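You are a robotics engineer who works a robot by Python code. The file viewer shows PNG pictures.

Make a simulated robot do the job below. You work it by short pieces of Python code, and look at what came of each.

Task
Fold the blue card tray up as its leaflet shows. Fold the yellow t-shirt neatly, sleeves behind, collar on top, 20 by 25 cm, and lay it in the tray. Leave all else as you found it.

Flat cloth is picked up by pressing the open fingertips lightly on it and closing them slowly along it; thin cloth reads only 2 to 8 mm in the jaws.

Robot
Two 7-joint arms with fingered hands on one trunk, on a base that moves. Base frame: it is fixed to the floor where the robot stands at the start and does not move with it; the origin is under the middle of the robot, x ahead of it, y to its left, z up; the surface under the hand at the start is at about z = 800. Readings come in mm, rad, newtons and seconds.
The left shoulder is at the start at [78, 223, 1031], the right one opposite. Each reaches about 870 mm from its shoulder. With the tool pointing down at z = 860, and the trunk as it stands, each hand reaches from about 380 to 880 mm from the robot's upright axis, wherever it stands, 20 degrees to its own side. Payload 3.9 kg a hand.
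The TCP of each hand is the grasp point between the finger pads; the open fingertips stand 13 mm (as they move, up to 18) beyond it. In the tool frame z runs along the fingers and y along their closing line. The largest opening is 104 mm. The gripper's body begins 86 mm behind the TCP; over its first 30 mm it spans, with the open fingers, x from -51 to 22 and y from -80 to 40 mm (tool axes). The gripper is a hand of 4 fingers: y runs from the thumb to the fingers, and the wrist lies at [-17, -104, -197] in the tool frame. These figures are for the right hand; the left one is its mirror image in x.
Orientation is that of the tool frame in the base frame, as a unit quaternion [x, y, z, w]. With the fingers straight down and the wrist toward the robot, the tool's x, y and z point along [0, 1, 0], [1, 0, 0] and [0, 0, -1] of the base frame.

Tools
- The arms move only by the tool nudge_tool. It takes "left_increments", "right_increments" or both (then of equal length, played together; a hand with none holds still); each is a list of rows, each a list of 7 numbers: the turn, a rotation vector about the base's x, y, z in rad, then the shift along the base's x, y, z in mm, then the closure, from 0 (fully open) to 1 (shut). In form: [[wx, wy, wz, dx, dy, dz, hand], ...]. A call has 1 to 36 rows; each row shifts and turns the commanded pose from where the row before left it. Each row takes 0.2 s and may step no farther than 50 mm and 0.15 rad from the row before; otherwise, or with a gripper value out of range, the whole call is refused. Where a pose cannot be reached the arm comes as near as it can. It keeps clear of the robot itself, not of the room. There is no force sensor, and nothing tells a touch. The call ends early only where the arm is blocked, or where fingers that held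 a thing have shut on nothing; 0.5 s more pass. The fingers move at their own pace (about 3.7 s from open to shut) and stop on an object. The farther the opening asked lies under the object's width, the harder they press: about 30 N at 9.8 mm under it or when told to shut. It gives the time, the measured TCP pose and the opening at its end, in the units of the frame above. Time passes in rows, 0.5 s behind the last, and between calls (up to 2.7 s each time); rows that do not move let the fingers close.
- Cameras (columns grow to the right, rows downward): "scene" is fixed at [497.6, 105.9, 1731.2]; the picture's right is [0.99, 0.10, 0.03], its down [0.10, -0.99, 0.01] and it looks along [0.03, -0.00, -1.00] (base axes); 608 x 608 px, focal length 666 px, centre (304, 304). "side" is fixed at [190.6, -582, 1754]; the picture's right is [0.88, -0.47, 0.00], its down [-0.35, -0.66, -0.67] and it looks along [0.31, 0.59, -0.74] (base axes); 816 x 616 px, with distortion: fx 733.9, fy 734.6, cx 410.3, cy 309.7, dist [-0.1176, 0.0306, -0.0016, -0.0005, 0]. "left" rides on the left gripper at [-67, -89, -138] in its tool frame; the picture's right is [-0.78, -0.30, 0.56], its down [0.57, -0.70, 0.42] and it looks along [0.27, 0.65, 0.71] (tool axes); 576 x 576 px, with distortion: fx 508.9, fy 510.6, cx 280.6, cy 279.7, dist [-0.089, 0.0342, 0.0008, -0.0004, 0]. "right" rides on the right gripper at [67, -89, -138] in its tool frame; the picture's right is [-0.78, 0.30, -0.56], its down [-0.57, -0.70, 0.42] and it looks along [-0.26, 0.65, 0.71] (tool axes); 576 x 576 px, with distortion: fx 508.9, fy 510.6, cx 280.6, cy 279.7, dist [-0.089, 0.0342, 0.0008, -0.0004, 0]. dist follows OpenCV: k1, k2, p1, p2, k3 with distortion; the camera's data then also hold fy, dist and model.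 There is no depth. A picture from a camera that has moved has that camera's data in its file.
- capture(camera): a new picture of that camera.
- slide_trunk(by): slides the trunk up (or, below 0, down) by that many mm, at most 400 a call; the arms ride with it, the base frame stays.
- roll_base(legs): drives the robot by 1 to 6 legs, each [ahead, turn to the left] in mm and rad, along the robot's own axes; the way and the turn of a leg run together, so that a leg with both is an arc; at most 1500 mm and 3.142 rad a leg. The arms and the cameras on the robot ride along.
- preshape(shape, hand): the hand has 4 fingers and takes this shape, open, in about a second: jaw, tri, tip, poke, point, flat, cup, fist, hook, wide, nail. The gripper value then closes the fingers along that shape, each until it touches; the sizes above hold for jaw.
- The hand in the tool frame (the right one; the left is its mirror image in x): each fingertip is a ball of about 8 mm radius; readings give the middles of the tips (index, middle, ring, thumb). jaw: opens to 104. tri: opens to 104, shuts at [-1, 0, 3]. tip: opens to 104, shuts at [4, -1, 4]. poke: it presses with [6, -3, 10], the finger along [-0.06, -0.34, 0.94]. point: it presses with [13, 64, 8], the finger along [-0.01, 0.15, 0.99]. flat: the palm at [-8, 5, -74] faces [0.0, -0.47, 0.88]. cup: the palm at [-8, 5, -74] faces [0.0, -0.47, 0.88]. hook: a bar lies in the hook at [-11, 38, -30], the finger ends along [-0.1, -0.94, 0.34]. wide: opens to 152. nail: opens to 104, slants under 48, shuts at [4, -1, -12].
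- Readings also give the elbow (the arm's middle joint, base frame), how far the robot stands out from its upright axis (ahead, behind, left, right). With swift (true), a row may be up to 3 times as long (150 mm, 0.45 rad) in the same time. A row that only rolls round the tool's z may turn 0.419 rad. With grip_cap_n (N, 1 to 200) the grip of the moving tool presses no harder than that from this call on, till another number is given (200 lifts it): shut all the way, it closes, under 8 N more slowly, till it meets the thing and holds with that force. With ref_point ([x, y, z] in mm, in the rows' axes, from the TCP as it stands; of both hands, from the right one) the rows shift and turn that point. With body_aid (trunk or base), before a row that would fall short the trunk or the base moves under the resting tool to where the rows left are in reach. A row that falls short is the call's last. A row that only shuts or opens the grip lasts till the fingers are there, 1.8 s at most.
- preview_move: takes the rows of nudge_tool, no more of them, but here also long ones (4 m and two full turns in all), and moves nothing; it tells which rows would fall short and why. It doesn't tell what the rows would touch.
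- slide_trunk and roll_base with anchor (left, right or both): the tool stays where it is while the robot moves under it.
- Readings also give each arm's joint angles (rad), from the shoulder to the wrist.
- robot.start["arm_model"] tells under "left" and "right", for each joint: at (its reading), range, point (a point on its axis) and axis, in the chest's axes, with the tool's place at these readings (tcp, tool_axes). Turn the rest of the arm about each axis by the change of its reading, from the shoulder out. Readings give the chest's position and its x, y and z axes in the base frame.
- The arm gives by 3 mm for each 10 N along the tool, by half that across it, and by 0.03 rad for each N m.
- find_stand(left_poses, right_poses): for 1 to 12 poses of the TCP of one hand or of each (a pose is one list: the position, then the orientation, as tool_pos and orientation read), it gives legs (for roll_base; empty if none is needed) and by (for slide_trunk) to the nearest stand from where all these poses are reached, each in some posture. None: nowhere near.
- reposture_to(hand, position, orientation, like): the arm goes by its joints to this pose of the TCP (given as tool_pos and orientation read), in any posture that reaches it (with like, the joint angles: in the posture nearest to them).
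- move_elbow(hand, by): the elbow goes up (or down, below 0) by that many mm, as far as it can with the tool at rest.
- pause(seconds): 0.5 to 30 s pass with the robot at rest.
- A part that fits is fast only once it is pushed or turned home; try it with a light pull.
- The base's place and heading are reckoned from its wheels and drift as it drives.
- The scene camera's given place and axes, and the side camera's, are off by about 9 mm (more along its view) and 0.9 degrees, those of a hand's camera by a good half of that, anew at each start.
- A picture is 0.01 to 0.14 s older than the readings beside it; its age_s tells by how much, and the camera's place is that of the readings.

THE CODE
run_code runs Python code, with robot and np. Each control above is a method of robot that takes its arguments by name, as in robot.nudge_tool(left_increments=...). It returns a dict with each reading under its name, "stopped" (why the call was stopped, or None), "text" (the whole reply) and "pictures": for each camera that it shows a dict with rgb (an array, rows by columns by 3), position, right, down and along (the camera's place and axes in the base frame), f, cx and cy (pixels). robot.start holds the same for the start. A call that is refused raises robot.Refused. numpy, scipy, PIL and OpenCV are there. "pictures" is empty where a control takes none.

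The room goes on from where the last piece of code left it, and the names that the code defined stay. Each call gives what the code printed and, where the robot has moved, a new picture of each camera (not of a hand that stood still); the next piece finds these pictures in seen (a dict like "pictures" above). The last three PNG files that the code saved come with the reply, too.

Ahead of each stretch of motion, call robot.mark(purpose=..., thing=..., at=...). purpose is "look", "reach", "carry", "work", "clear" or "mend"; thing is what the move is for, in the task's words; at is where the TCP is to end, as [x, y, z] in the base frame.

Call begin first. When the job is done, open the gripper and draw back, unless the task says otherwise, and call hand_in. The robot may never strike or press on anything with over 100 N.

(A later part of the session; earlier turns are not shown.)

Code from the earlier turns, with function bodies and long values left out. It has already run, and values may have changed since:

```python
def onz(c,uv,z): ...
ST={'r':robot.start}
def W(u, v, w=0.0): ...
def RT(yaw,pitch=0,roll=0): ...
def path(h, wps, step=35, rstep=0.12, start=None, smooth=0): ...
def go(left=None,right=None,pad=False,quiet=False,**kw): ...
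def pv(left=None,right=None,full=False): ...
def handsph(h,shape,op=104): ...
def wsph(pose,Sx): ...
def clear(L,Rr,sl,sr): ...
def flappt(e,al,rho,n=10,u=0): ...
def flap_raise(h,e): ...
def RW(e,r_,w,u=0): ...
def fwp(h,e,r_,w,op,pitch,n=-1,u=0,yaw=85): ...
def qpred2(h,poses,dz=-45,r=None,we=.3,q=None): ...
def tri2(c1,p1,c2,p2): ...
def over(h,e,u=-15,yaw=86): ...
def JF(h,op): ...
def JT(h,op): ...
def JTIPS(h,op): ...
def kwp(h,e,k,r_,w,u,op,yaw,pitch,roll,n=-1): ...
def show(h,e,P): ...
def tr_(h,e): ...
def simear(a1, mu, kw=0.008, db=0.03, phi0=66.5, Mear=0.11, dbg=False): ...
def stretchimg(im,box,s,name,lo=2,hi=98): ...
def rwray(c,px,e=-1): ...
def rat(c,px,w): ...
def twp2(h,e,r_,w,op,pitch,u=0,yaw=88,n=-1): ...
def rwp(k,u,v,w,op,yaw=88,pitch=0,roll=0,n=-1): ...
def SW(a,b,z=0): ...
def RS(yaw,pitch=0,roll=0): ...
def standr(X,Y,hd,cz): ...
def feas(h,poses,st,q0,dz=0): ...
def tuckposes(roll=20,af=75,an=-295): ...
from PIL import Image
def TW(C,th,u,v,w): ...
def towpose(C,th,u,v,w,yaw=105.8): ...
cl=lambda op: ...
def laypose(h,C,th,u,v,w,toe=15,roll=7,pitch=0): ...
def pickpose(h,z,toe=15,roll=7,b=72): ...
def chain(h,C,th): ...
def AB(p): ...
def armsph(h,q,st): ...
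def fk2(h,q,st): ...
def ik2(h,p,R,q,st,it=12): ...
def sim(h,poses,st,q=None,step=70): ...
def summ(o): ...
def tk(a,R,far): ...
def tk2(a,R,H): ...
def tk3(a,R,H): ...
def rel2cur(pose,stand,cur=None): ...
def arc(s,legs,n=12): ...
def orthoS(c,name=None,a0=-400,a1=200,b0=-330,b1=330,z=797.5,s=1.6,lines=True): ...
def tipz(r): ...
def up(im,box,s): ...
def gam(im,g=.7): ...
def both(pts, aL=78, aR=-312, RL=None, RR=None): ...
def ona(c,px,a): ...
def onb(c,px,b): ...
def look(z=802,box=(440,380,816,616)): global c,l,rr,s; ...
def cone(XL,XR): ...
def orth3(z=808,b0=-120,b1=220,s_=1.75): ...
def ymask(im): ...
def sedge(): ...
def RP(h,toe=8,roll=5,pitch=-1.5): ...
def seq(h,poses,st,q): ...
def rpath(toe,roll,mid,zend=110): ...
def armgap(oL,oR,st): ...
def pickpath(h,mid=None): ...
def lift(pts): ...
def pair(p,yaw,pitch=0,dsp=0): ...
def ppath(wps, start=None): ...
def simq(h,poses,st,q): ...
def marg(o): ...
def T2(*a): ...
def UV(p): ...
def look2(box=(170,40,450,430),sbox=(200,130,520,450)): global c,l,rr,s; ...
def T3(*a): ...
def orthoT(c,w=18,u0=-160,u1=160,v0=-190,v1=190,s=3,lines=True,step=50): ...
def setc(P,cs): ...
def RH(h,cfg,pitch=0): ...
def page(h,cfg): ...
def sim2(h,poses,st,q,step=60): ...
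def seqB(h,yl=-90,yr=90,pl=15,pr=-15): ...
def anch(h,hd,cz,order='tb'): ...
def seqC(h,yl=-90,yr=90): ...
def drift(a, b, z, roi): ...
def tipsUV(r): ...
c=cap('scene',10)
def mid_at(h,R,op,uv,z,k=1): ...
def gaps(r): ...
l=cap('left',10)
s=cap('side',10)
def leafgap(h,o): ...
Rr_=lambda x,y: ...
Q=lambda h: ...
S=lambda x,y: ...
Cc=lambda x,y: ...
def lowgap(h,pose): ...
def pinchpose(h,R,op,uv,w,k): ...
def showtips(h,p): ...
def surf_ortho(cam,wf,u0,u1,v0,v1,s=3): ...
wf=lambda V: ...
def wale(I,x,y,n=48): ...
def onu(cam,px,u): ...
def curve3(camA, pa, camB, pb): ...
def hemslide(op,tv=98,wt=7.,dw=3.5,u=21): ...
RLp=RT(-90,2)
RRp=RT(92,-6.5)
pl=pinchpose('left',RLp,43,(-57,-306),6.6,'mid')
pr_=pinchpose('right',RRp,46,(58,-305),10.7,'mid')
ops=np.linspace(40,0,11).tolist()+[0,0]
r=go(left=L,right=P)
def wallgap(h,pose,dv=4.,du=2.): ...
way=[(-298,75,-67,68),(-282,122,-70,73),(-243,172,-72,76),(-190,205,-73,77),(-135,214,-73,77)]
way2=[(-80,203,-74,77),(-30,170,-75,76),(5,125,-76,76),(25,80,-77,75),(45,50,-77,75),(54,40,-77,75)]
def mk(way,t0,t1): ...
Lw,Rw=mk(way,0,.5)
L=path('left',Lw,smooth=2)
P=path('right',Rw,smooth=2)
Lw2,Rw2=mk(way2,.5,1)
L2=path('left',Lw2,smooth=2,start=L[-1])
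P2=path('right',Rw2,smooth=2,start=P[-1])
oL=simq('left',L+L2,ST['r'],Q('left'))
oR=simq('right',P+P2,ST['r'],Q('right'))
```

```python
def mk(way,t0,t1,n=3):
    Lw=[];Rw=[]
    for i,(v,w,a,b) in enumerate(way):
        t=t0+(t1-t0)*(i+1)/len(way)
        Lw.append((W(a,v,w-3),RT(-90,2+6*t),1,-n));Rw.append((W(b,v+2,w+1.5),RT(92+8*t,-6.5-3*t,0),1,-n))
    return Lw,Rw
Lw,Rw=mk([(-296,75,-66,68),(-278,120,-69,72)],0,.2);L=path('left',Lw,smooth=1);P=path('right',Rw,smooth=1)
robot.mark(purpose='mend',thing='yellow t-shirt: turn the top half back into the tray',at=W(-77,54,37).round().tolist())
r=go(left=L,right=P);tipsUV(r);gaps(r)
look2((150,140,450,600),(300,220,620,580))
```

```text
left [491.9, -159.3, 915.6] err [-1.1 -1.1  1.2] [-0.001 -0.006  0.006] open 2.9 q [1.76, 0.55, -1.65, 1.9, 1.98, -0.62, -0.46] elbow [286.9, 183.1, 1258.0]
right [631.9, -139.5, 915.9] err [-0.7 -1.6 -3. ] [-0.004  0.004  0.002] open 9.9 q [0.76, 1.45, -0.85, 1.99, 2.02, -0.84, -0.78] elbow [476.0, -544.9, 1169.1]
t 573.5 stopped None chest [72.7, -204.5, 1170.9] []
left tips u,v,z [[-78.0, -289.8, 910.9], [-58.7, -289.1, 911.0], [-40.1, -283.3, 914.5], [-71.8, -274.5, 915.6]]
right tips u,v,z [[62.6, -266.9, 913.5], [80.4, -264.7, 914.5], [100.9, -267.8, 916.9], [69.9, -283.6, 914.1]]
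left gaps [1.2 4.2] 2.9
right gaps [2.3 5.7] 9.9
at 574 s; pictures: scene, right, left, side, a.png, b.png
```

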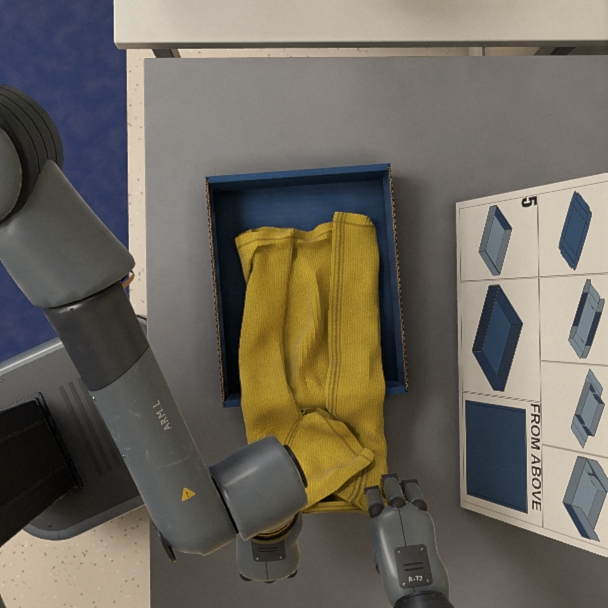

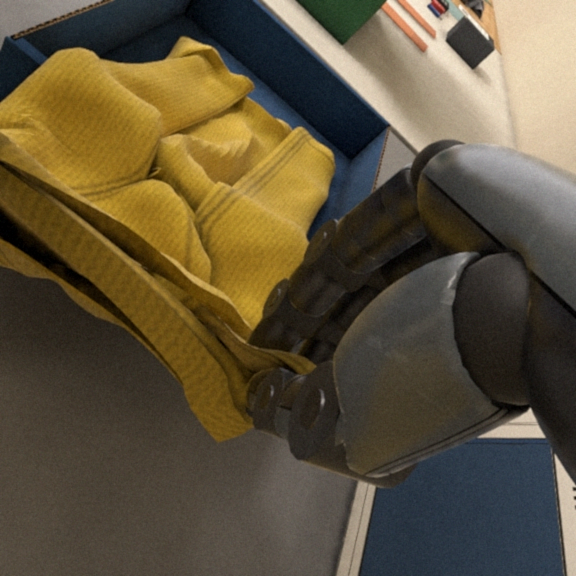

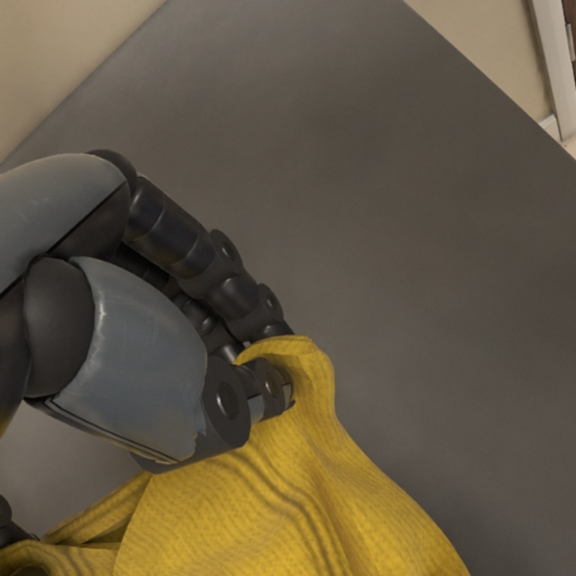

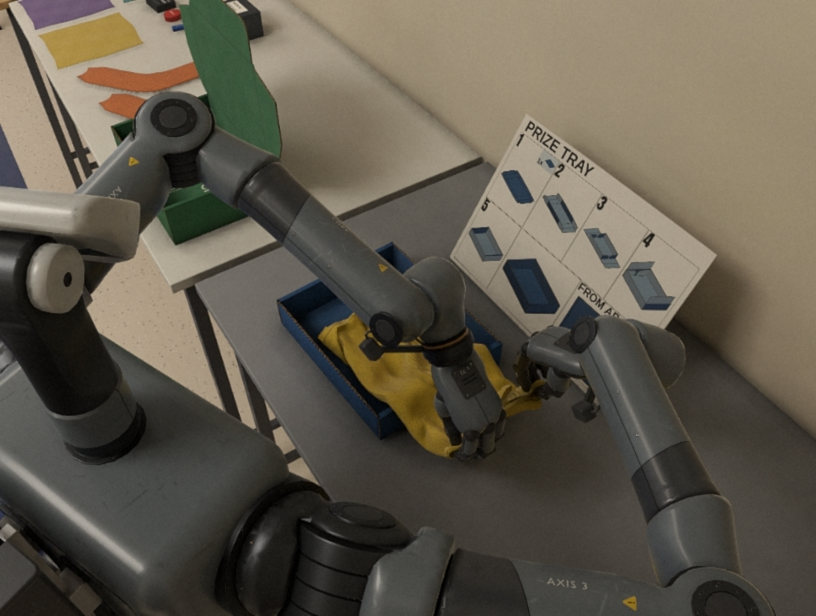

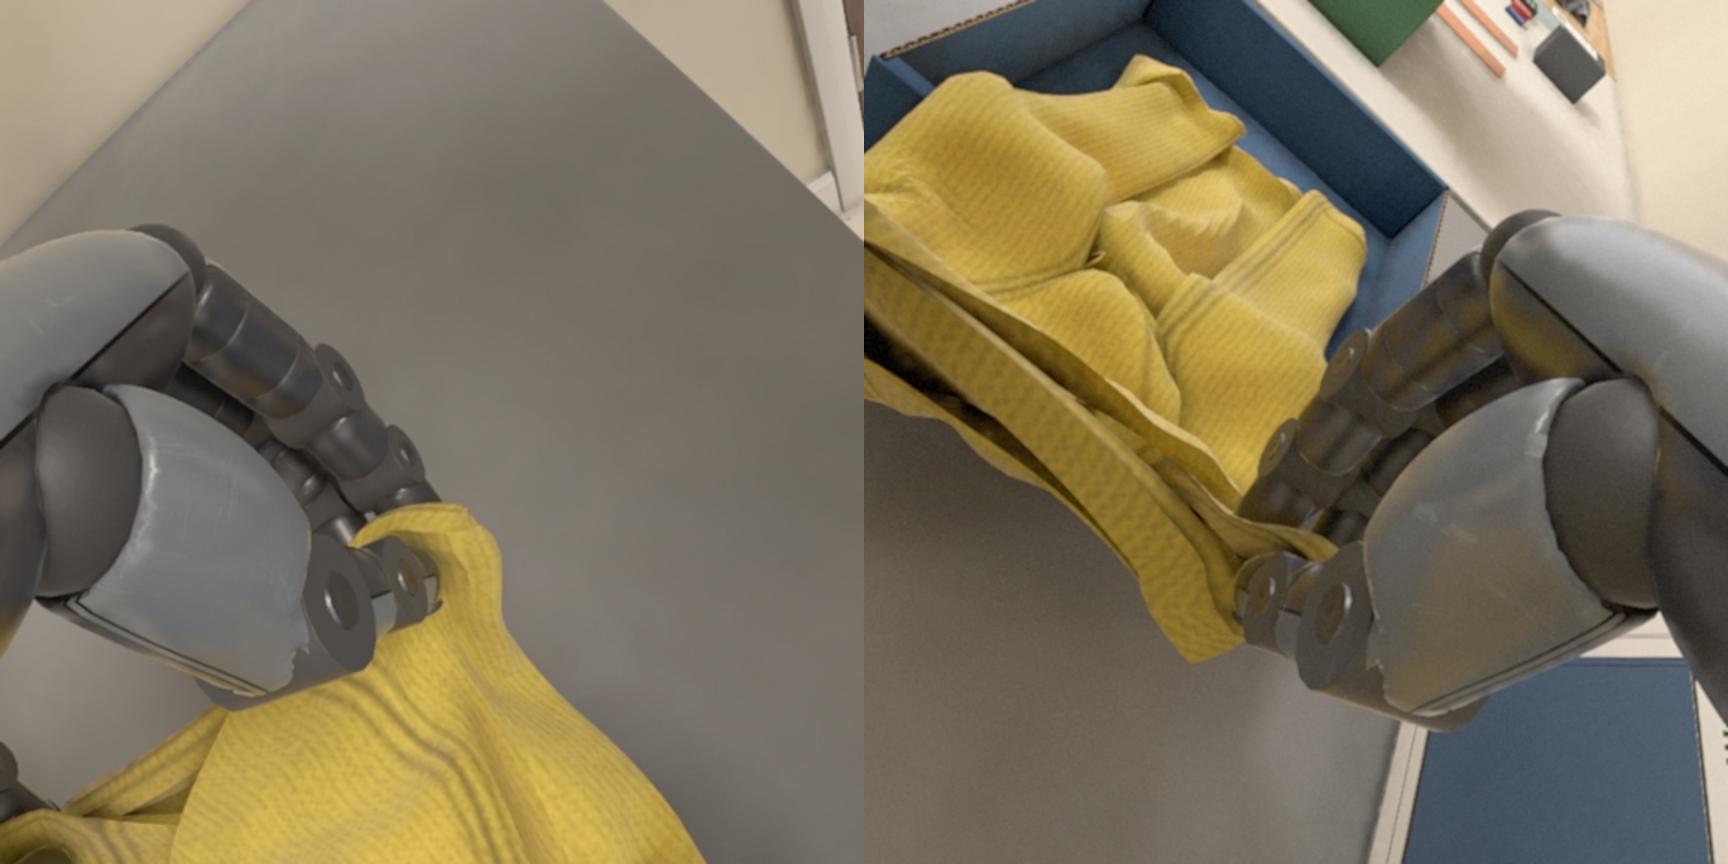

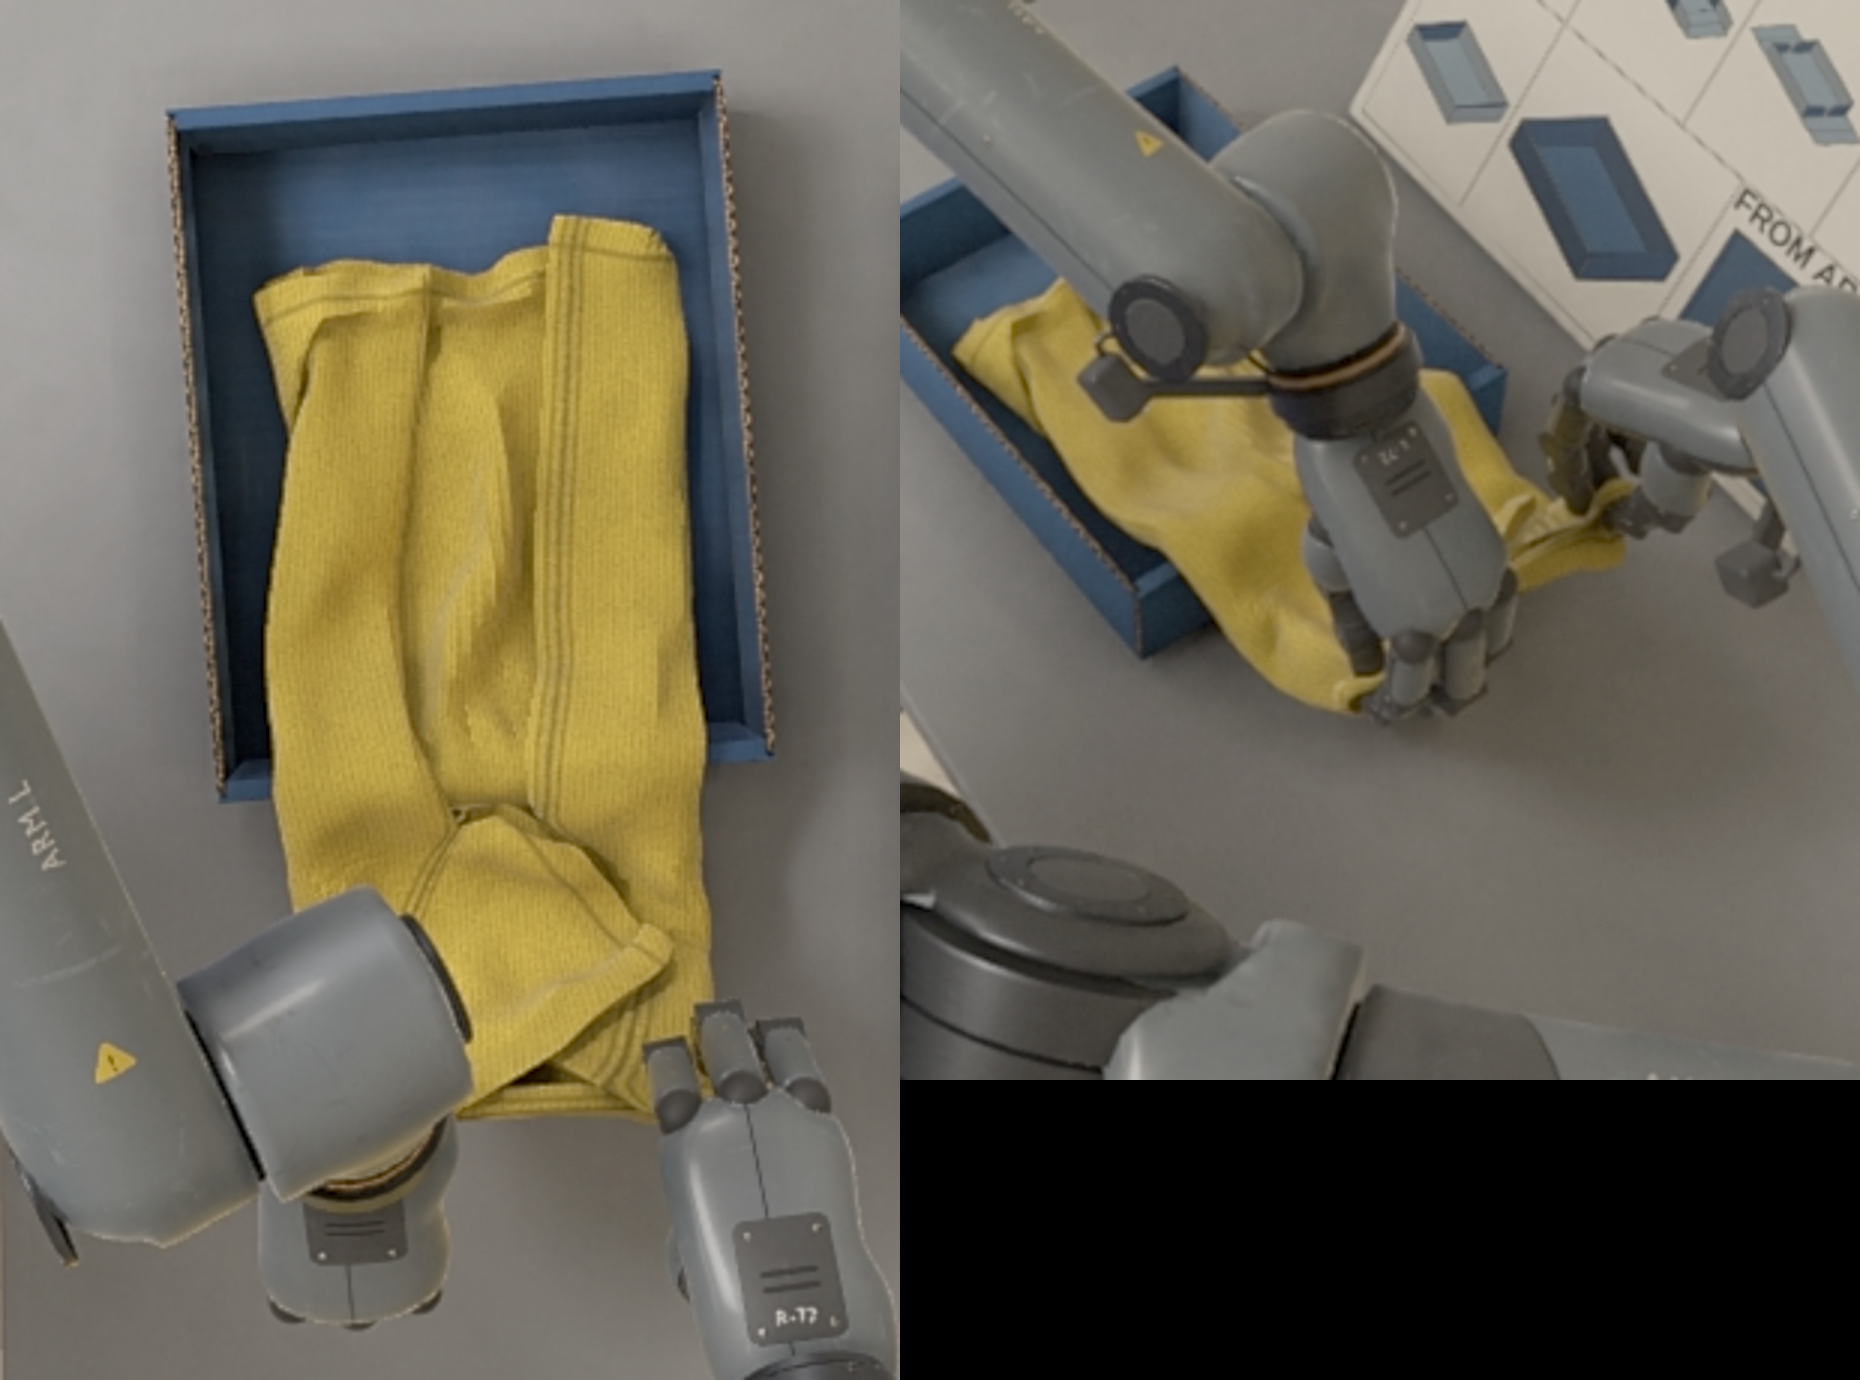

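```python
Lw,Rw=mk([(-240,172,-70,73),(-188,205,-71,73),(-135,214,-72,73),(-85,203,-73,73)],.2,.6,n=2);L=path('left',Lw,smooth=2);P=path('right',Rw,smooth=2)
r=go(left=L,right=P);gaps(r)
look2((150,140,450,600),(300,180,620,560))
```

```text
left [463.1, 31.6, 997.7] err [-0.9 -1.1  0.3] [-0.003 -0.001  0.002] open 2.9 q [1.72, 1.09, -1.51, 2.02, 2.24, -0.99, -0.85] elbow [166.0, 279.8, 1281.0]
right [608.4, 52.3, 998.6] err [-0.1 -1.3 -3.3] [-0.     0.004  0.003] open 9.9 q [1.17, 0.98, -0.98, 1.77, 1.78, -0.96, -0.41] elbow [541.0, -404.1, 1156.1]
t 575.7 stopped None chest [73.2, -203.6, 1170.6] []
left gaps [1.2 4.2] 2.9
right gaps [2.3 5.7] 9.9
at 576 s; pictures: scene, right, left, side, a.png, b.png
```

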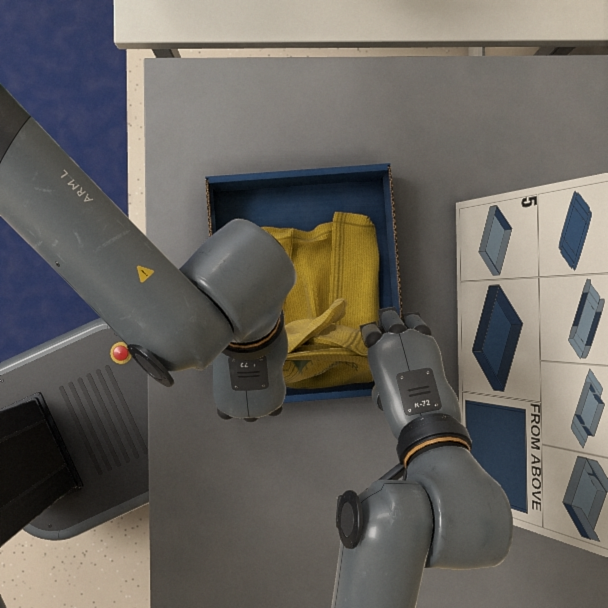

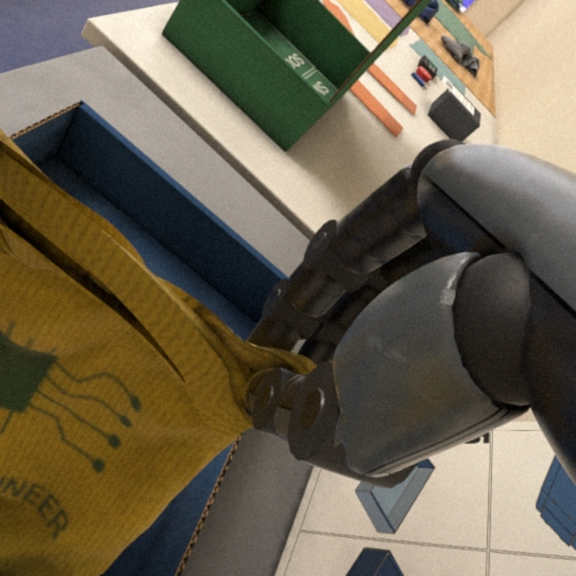

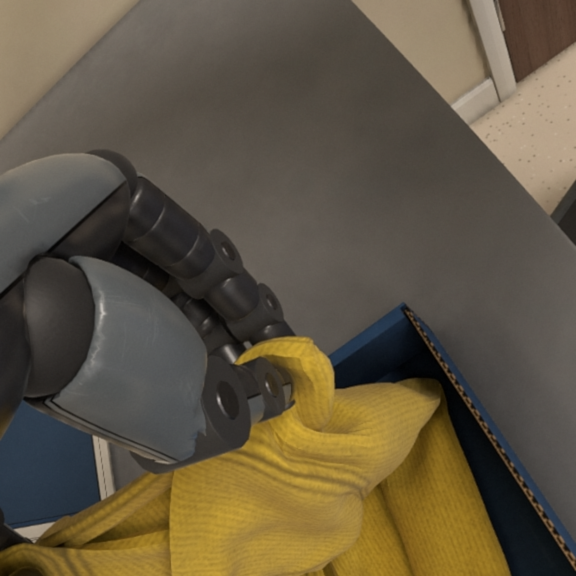

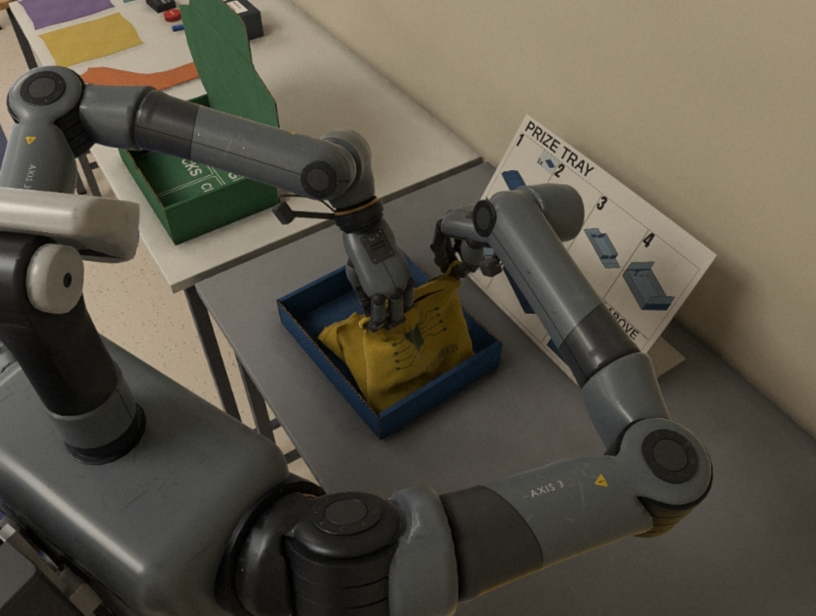

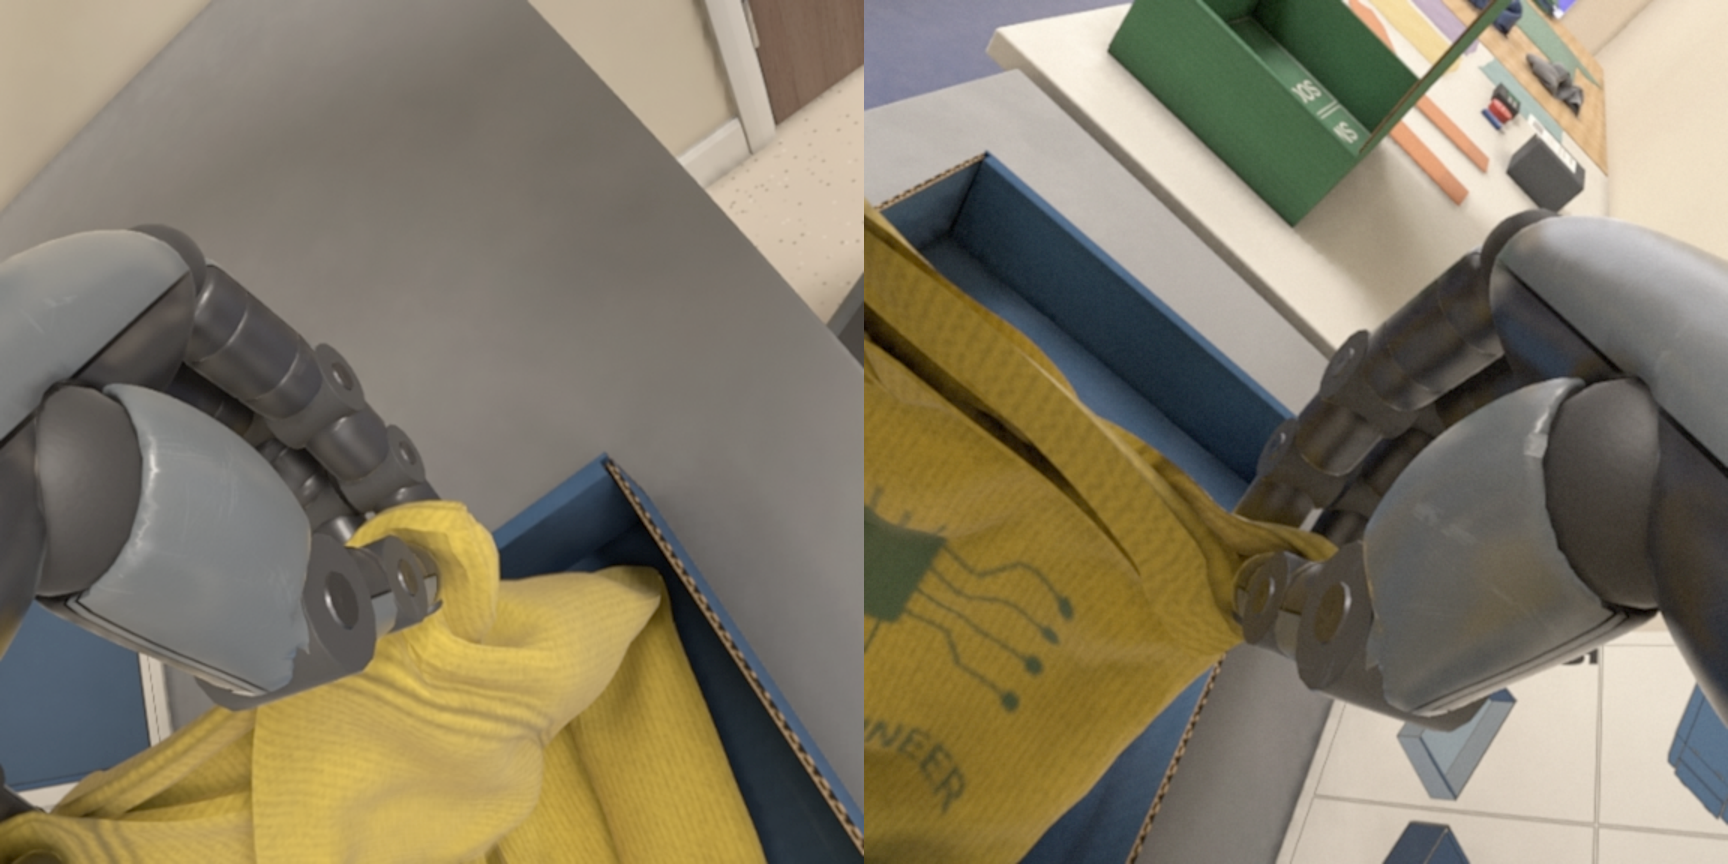

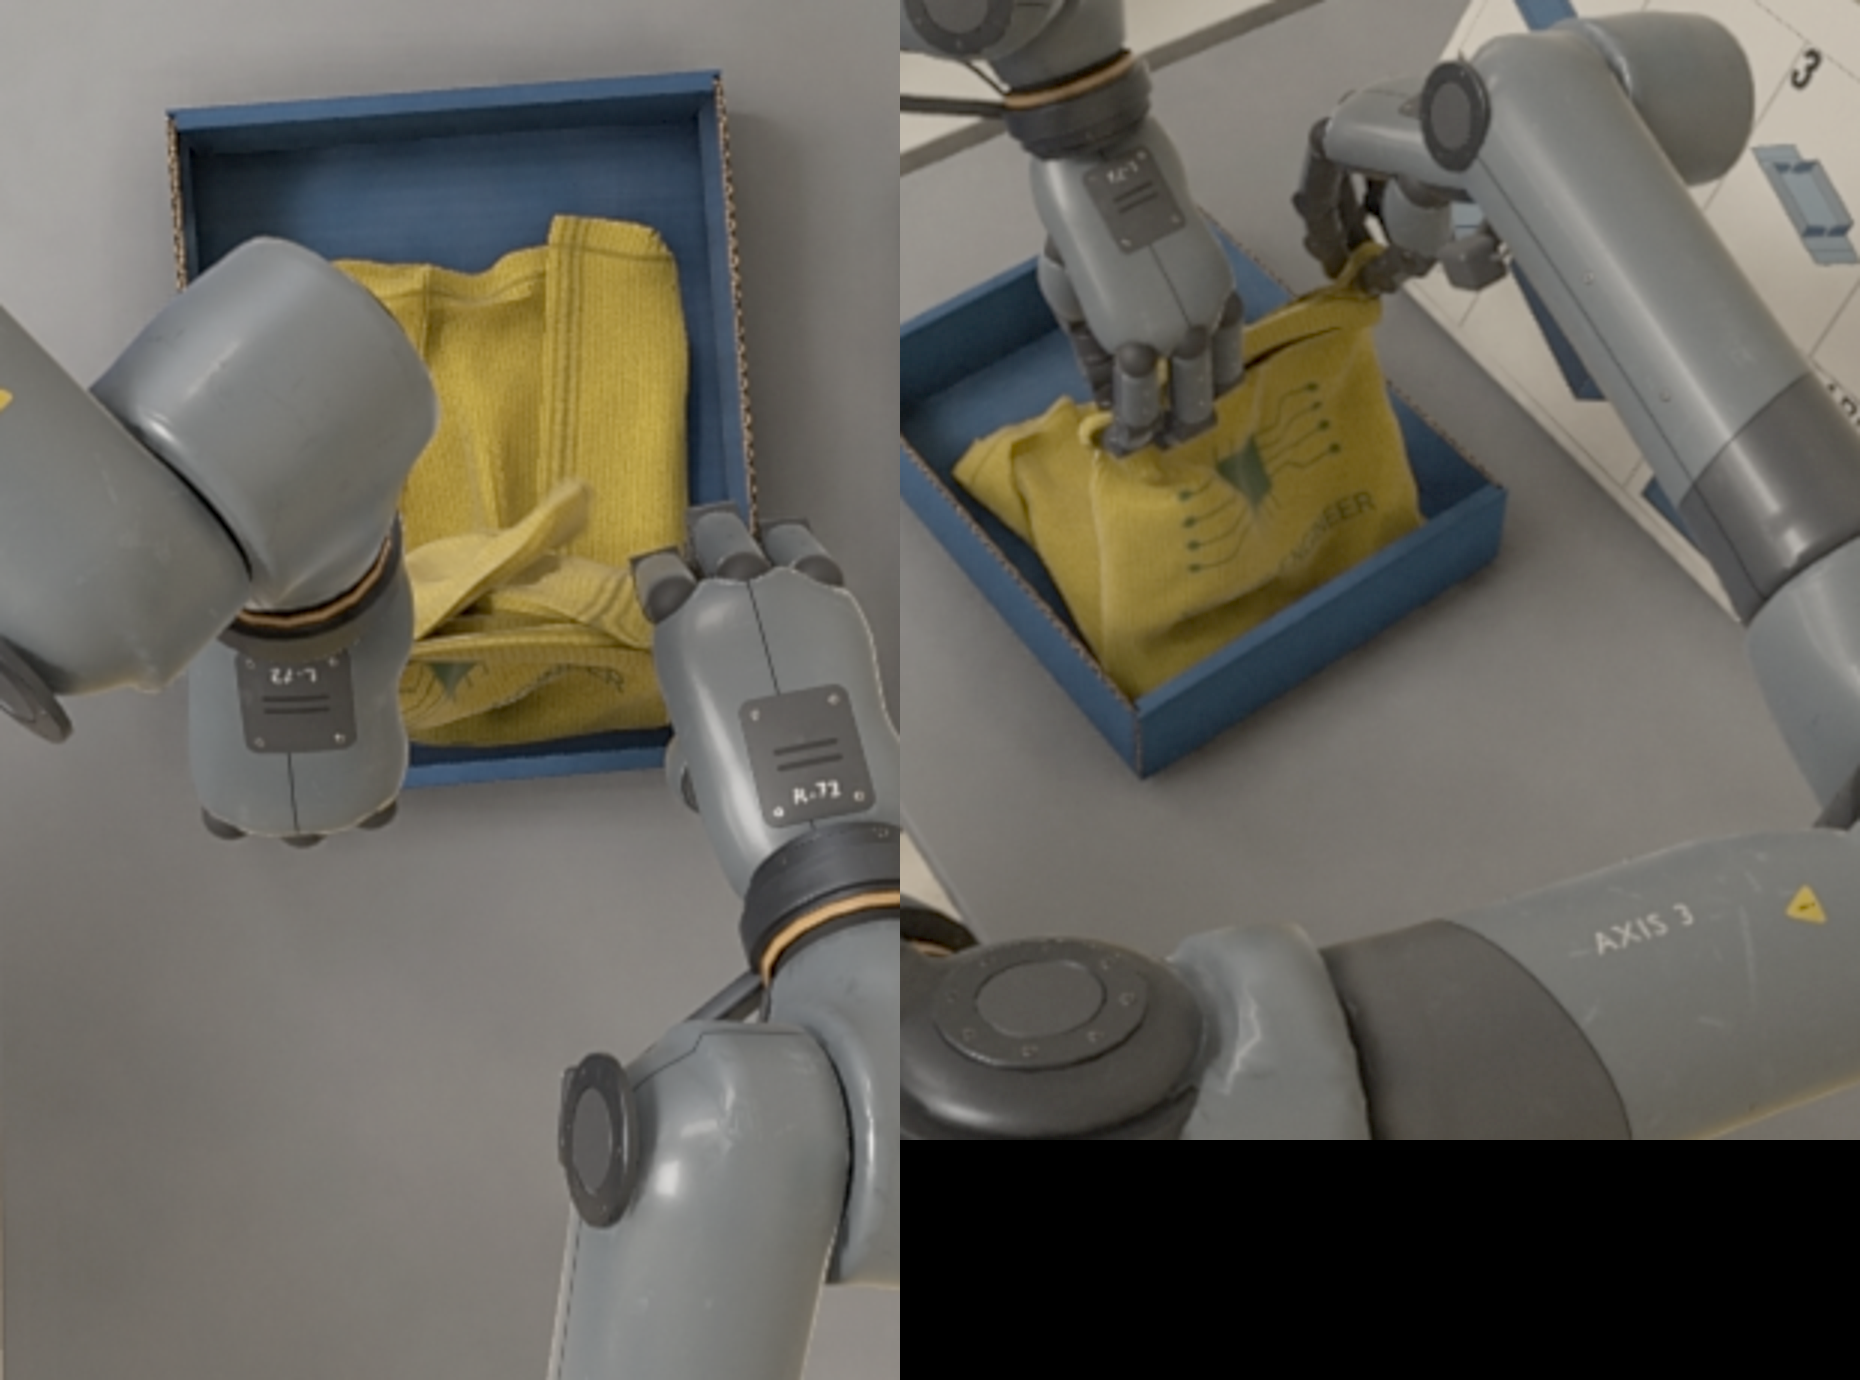

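```python
for w in (15,30,50): print(w,UV(onz(l,np.array([[441,390.],[470,470],[500,560],[403,305]]),797.4+w)).round()[:,:2].tolist(),UV(onz(s,np.array([[368,405.],[473,352]]),797.4+w)).round()[:,:2].tolist())
Image.fromarray(gam(up(s['rgb'],(310,250,510,440),6),.6)).save('a.png')
Image.fromarray(gam(orthoT(c,25,-150,150,-180,150,s=3.5,step=20))).save('b.png')
```

```text
15 [[-100.0, -108.0], [-90.0, -58.0], [-79.0, -10.0], [-108.0, -174.0]] [[-102.0, -101.0], [97.0, -117.0]]
30 [[-102.0, -104.0], [-92.0, -56.0], [-82.0, -10.0], [-109.0, -166.0]] [[-108.0, -110.0], [88.0, -125.0]]
50 [[-104.0, -98.0], [-96.0, -53.0], [-86.0, -10.0], [-112.0, -156.0]] [[-115.0, -122.0], [77.0, -137.0]]
at 576 s; pictures: a.png, b.png
```

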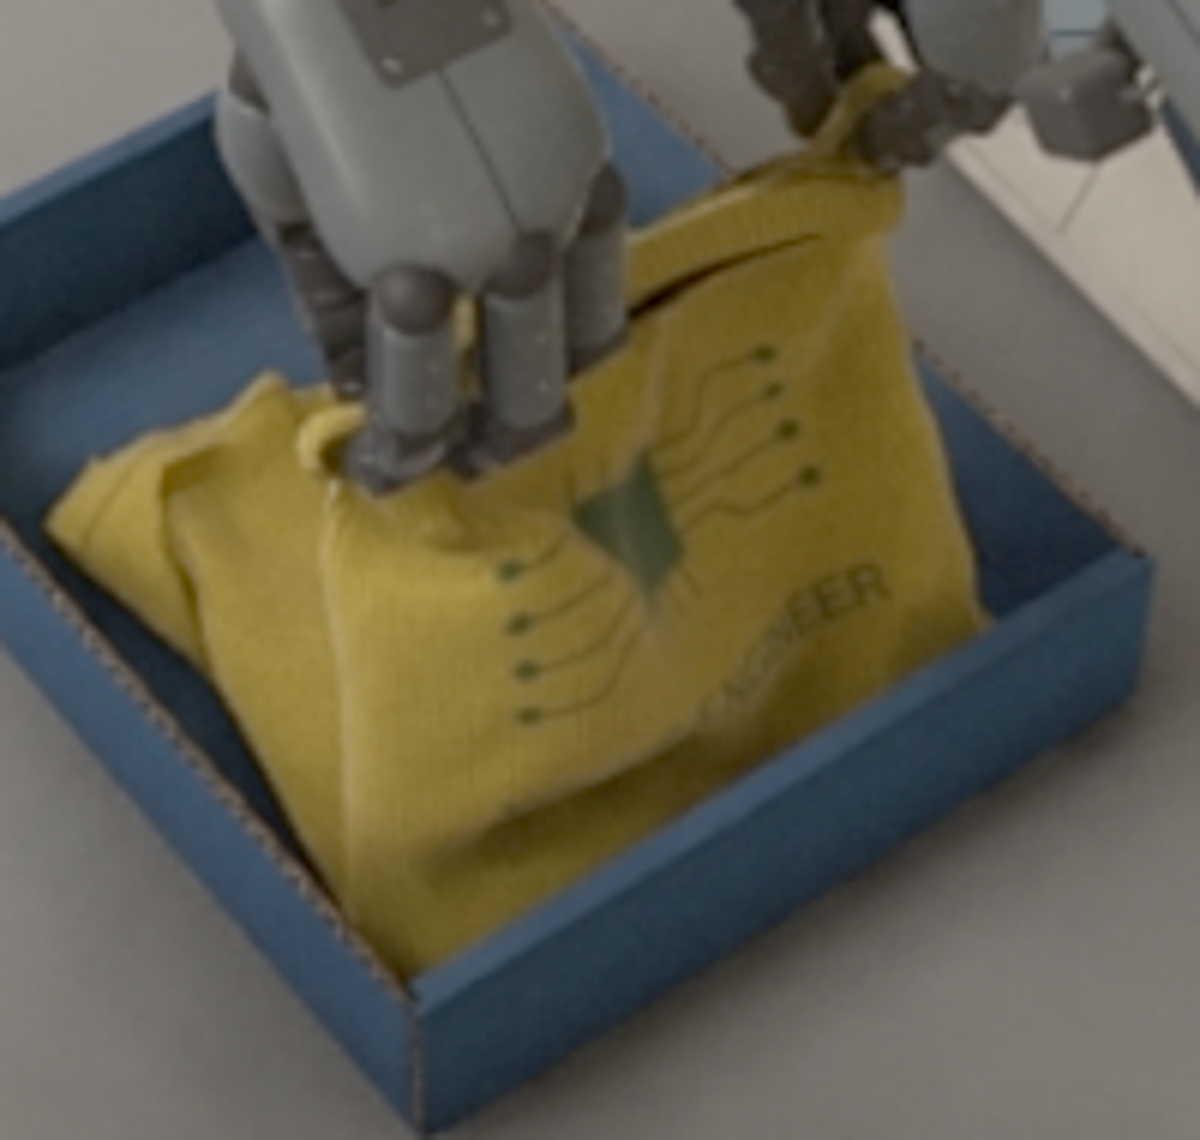

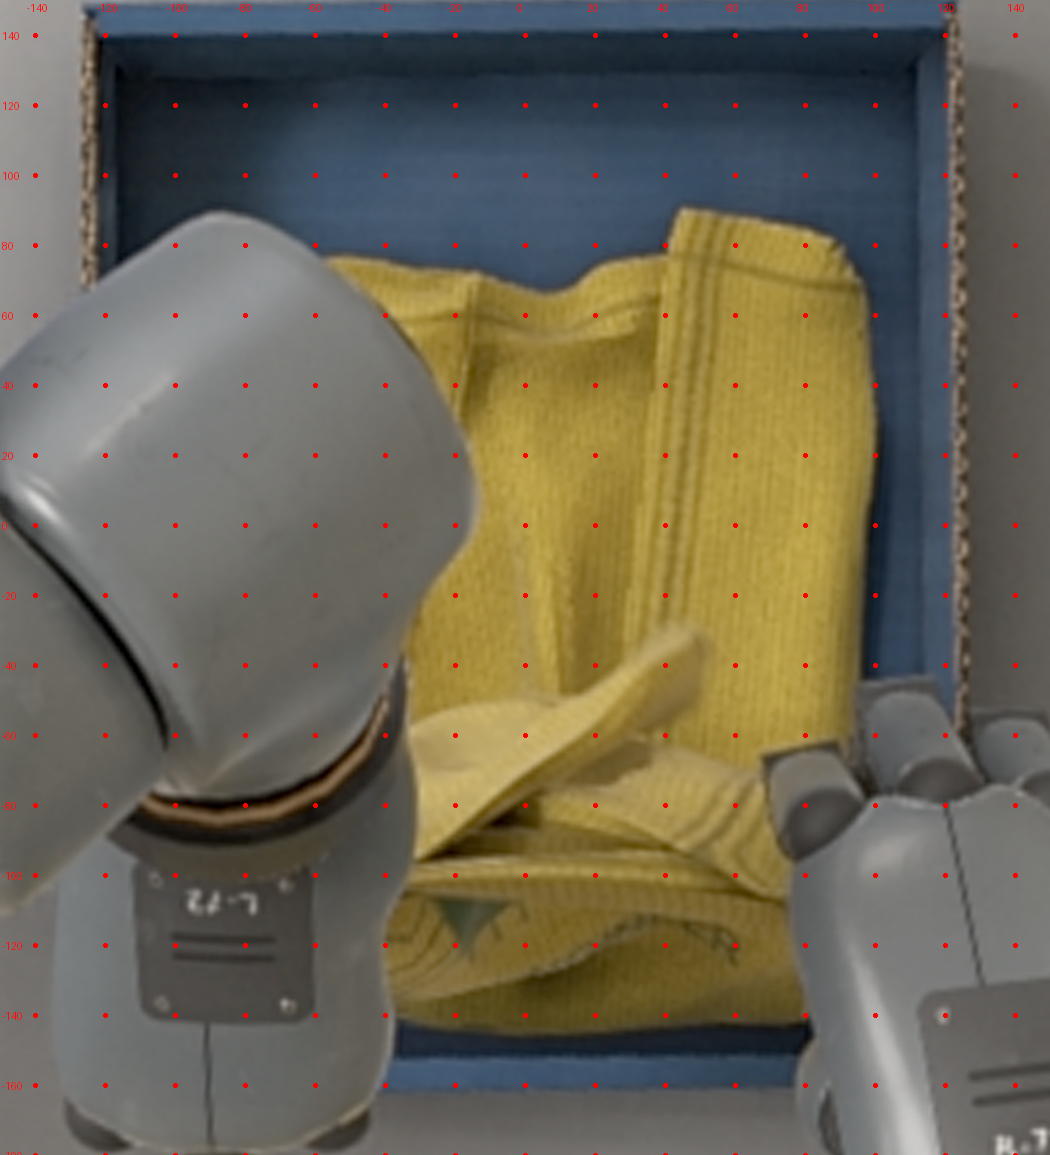

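```python
Lw,Rw=mk([(-35,175,-74,73),(5,130,-75,72),(30,88,-76,72),(46,58,-76,72)],.6,1,n=3);L=path('left',Lw,smooth=2);P=path('right',Rw,smooth=2)
r=go(left=L,right=P);gaps(r);tipsUV(r)
look2((170,130,450,450),(260,180,560,460))
Image.fromarray(gam(orthoT(c,25,-150,150,-180,150,s=3.5,step=20))).save('c.png')
```

```text
left [443.1, 161.0, 852.7] err [-0.9 -1.2  0.3] [0.005 0.001 0.002] open 2.9 q [1.44, 1.15, -1.64, 1.86, 2.11, -0.94, -1.21] elbow [141.0, 304.0, 1218.1]
right [590.0, 181.0, 853.1] err [-0.5 -2.4 -3.8] [-0.003  0.007  0.   ] open 9.9 q [1.16, 0.44, -1.12, 1.19, 1.68, -0.81, -0.65] elbow [513.9, -265.1, 1087.0]
t 579.4 stopped None chest [73.3, -204.1, 1170.9] []
left gaps [1.2 4.2] 2.9
right gaps [2.3 5.7] 9.9
left tips u,v,z [[-84.8, 34.6, 847.1], [-65.5, 35.3, 847.1], [-47.6, 41.8, 851.2], [-78.6, 49.4, 853.2]]
right tips u,v,z [[61.6, 55.4, 851.2], [79.0, 59.6, 852.2], [99.7, 58.6, 854.4], [70.7, 39.6, 851.0]]
at 580 s; pictures: scene, right, left, side, a.png, b.png, c.png
```

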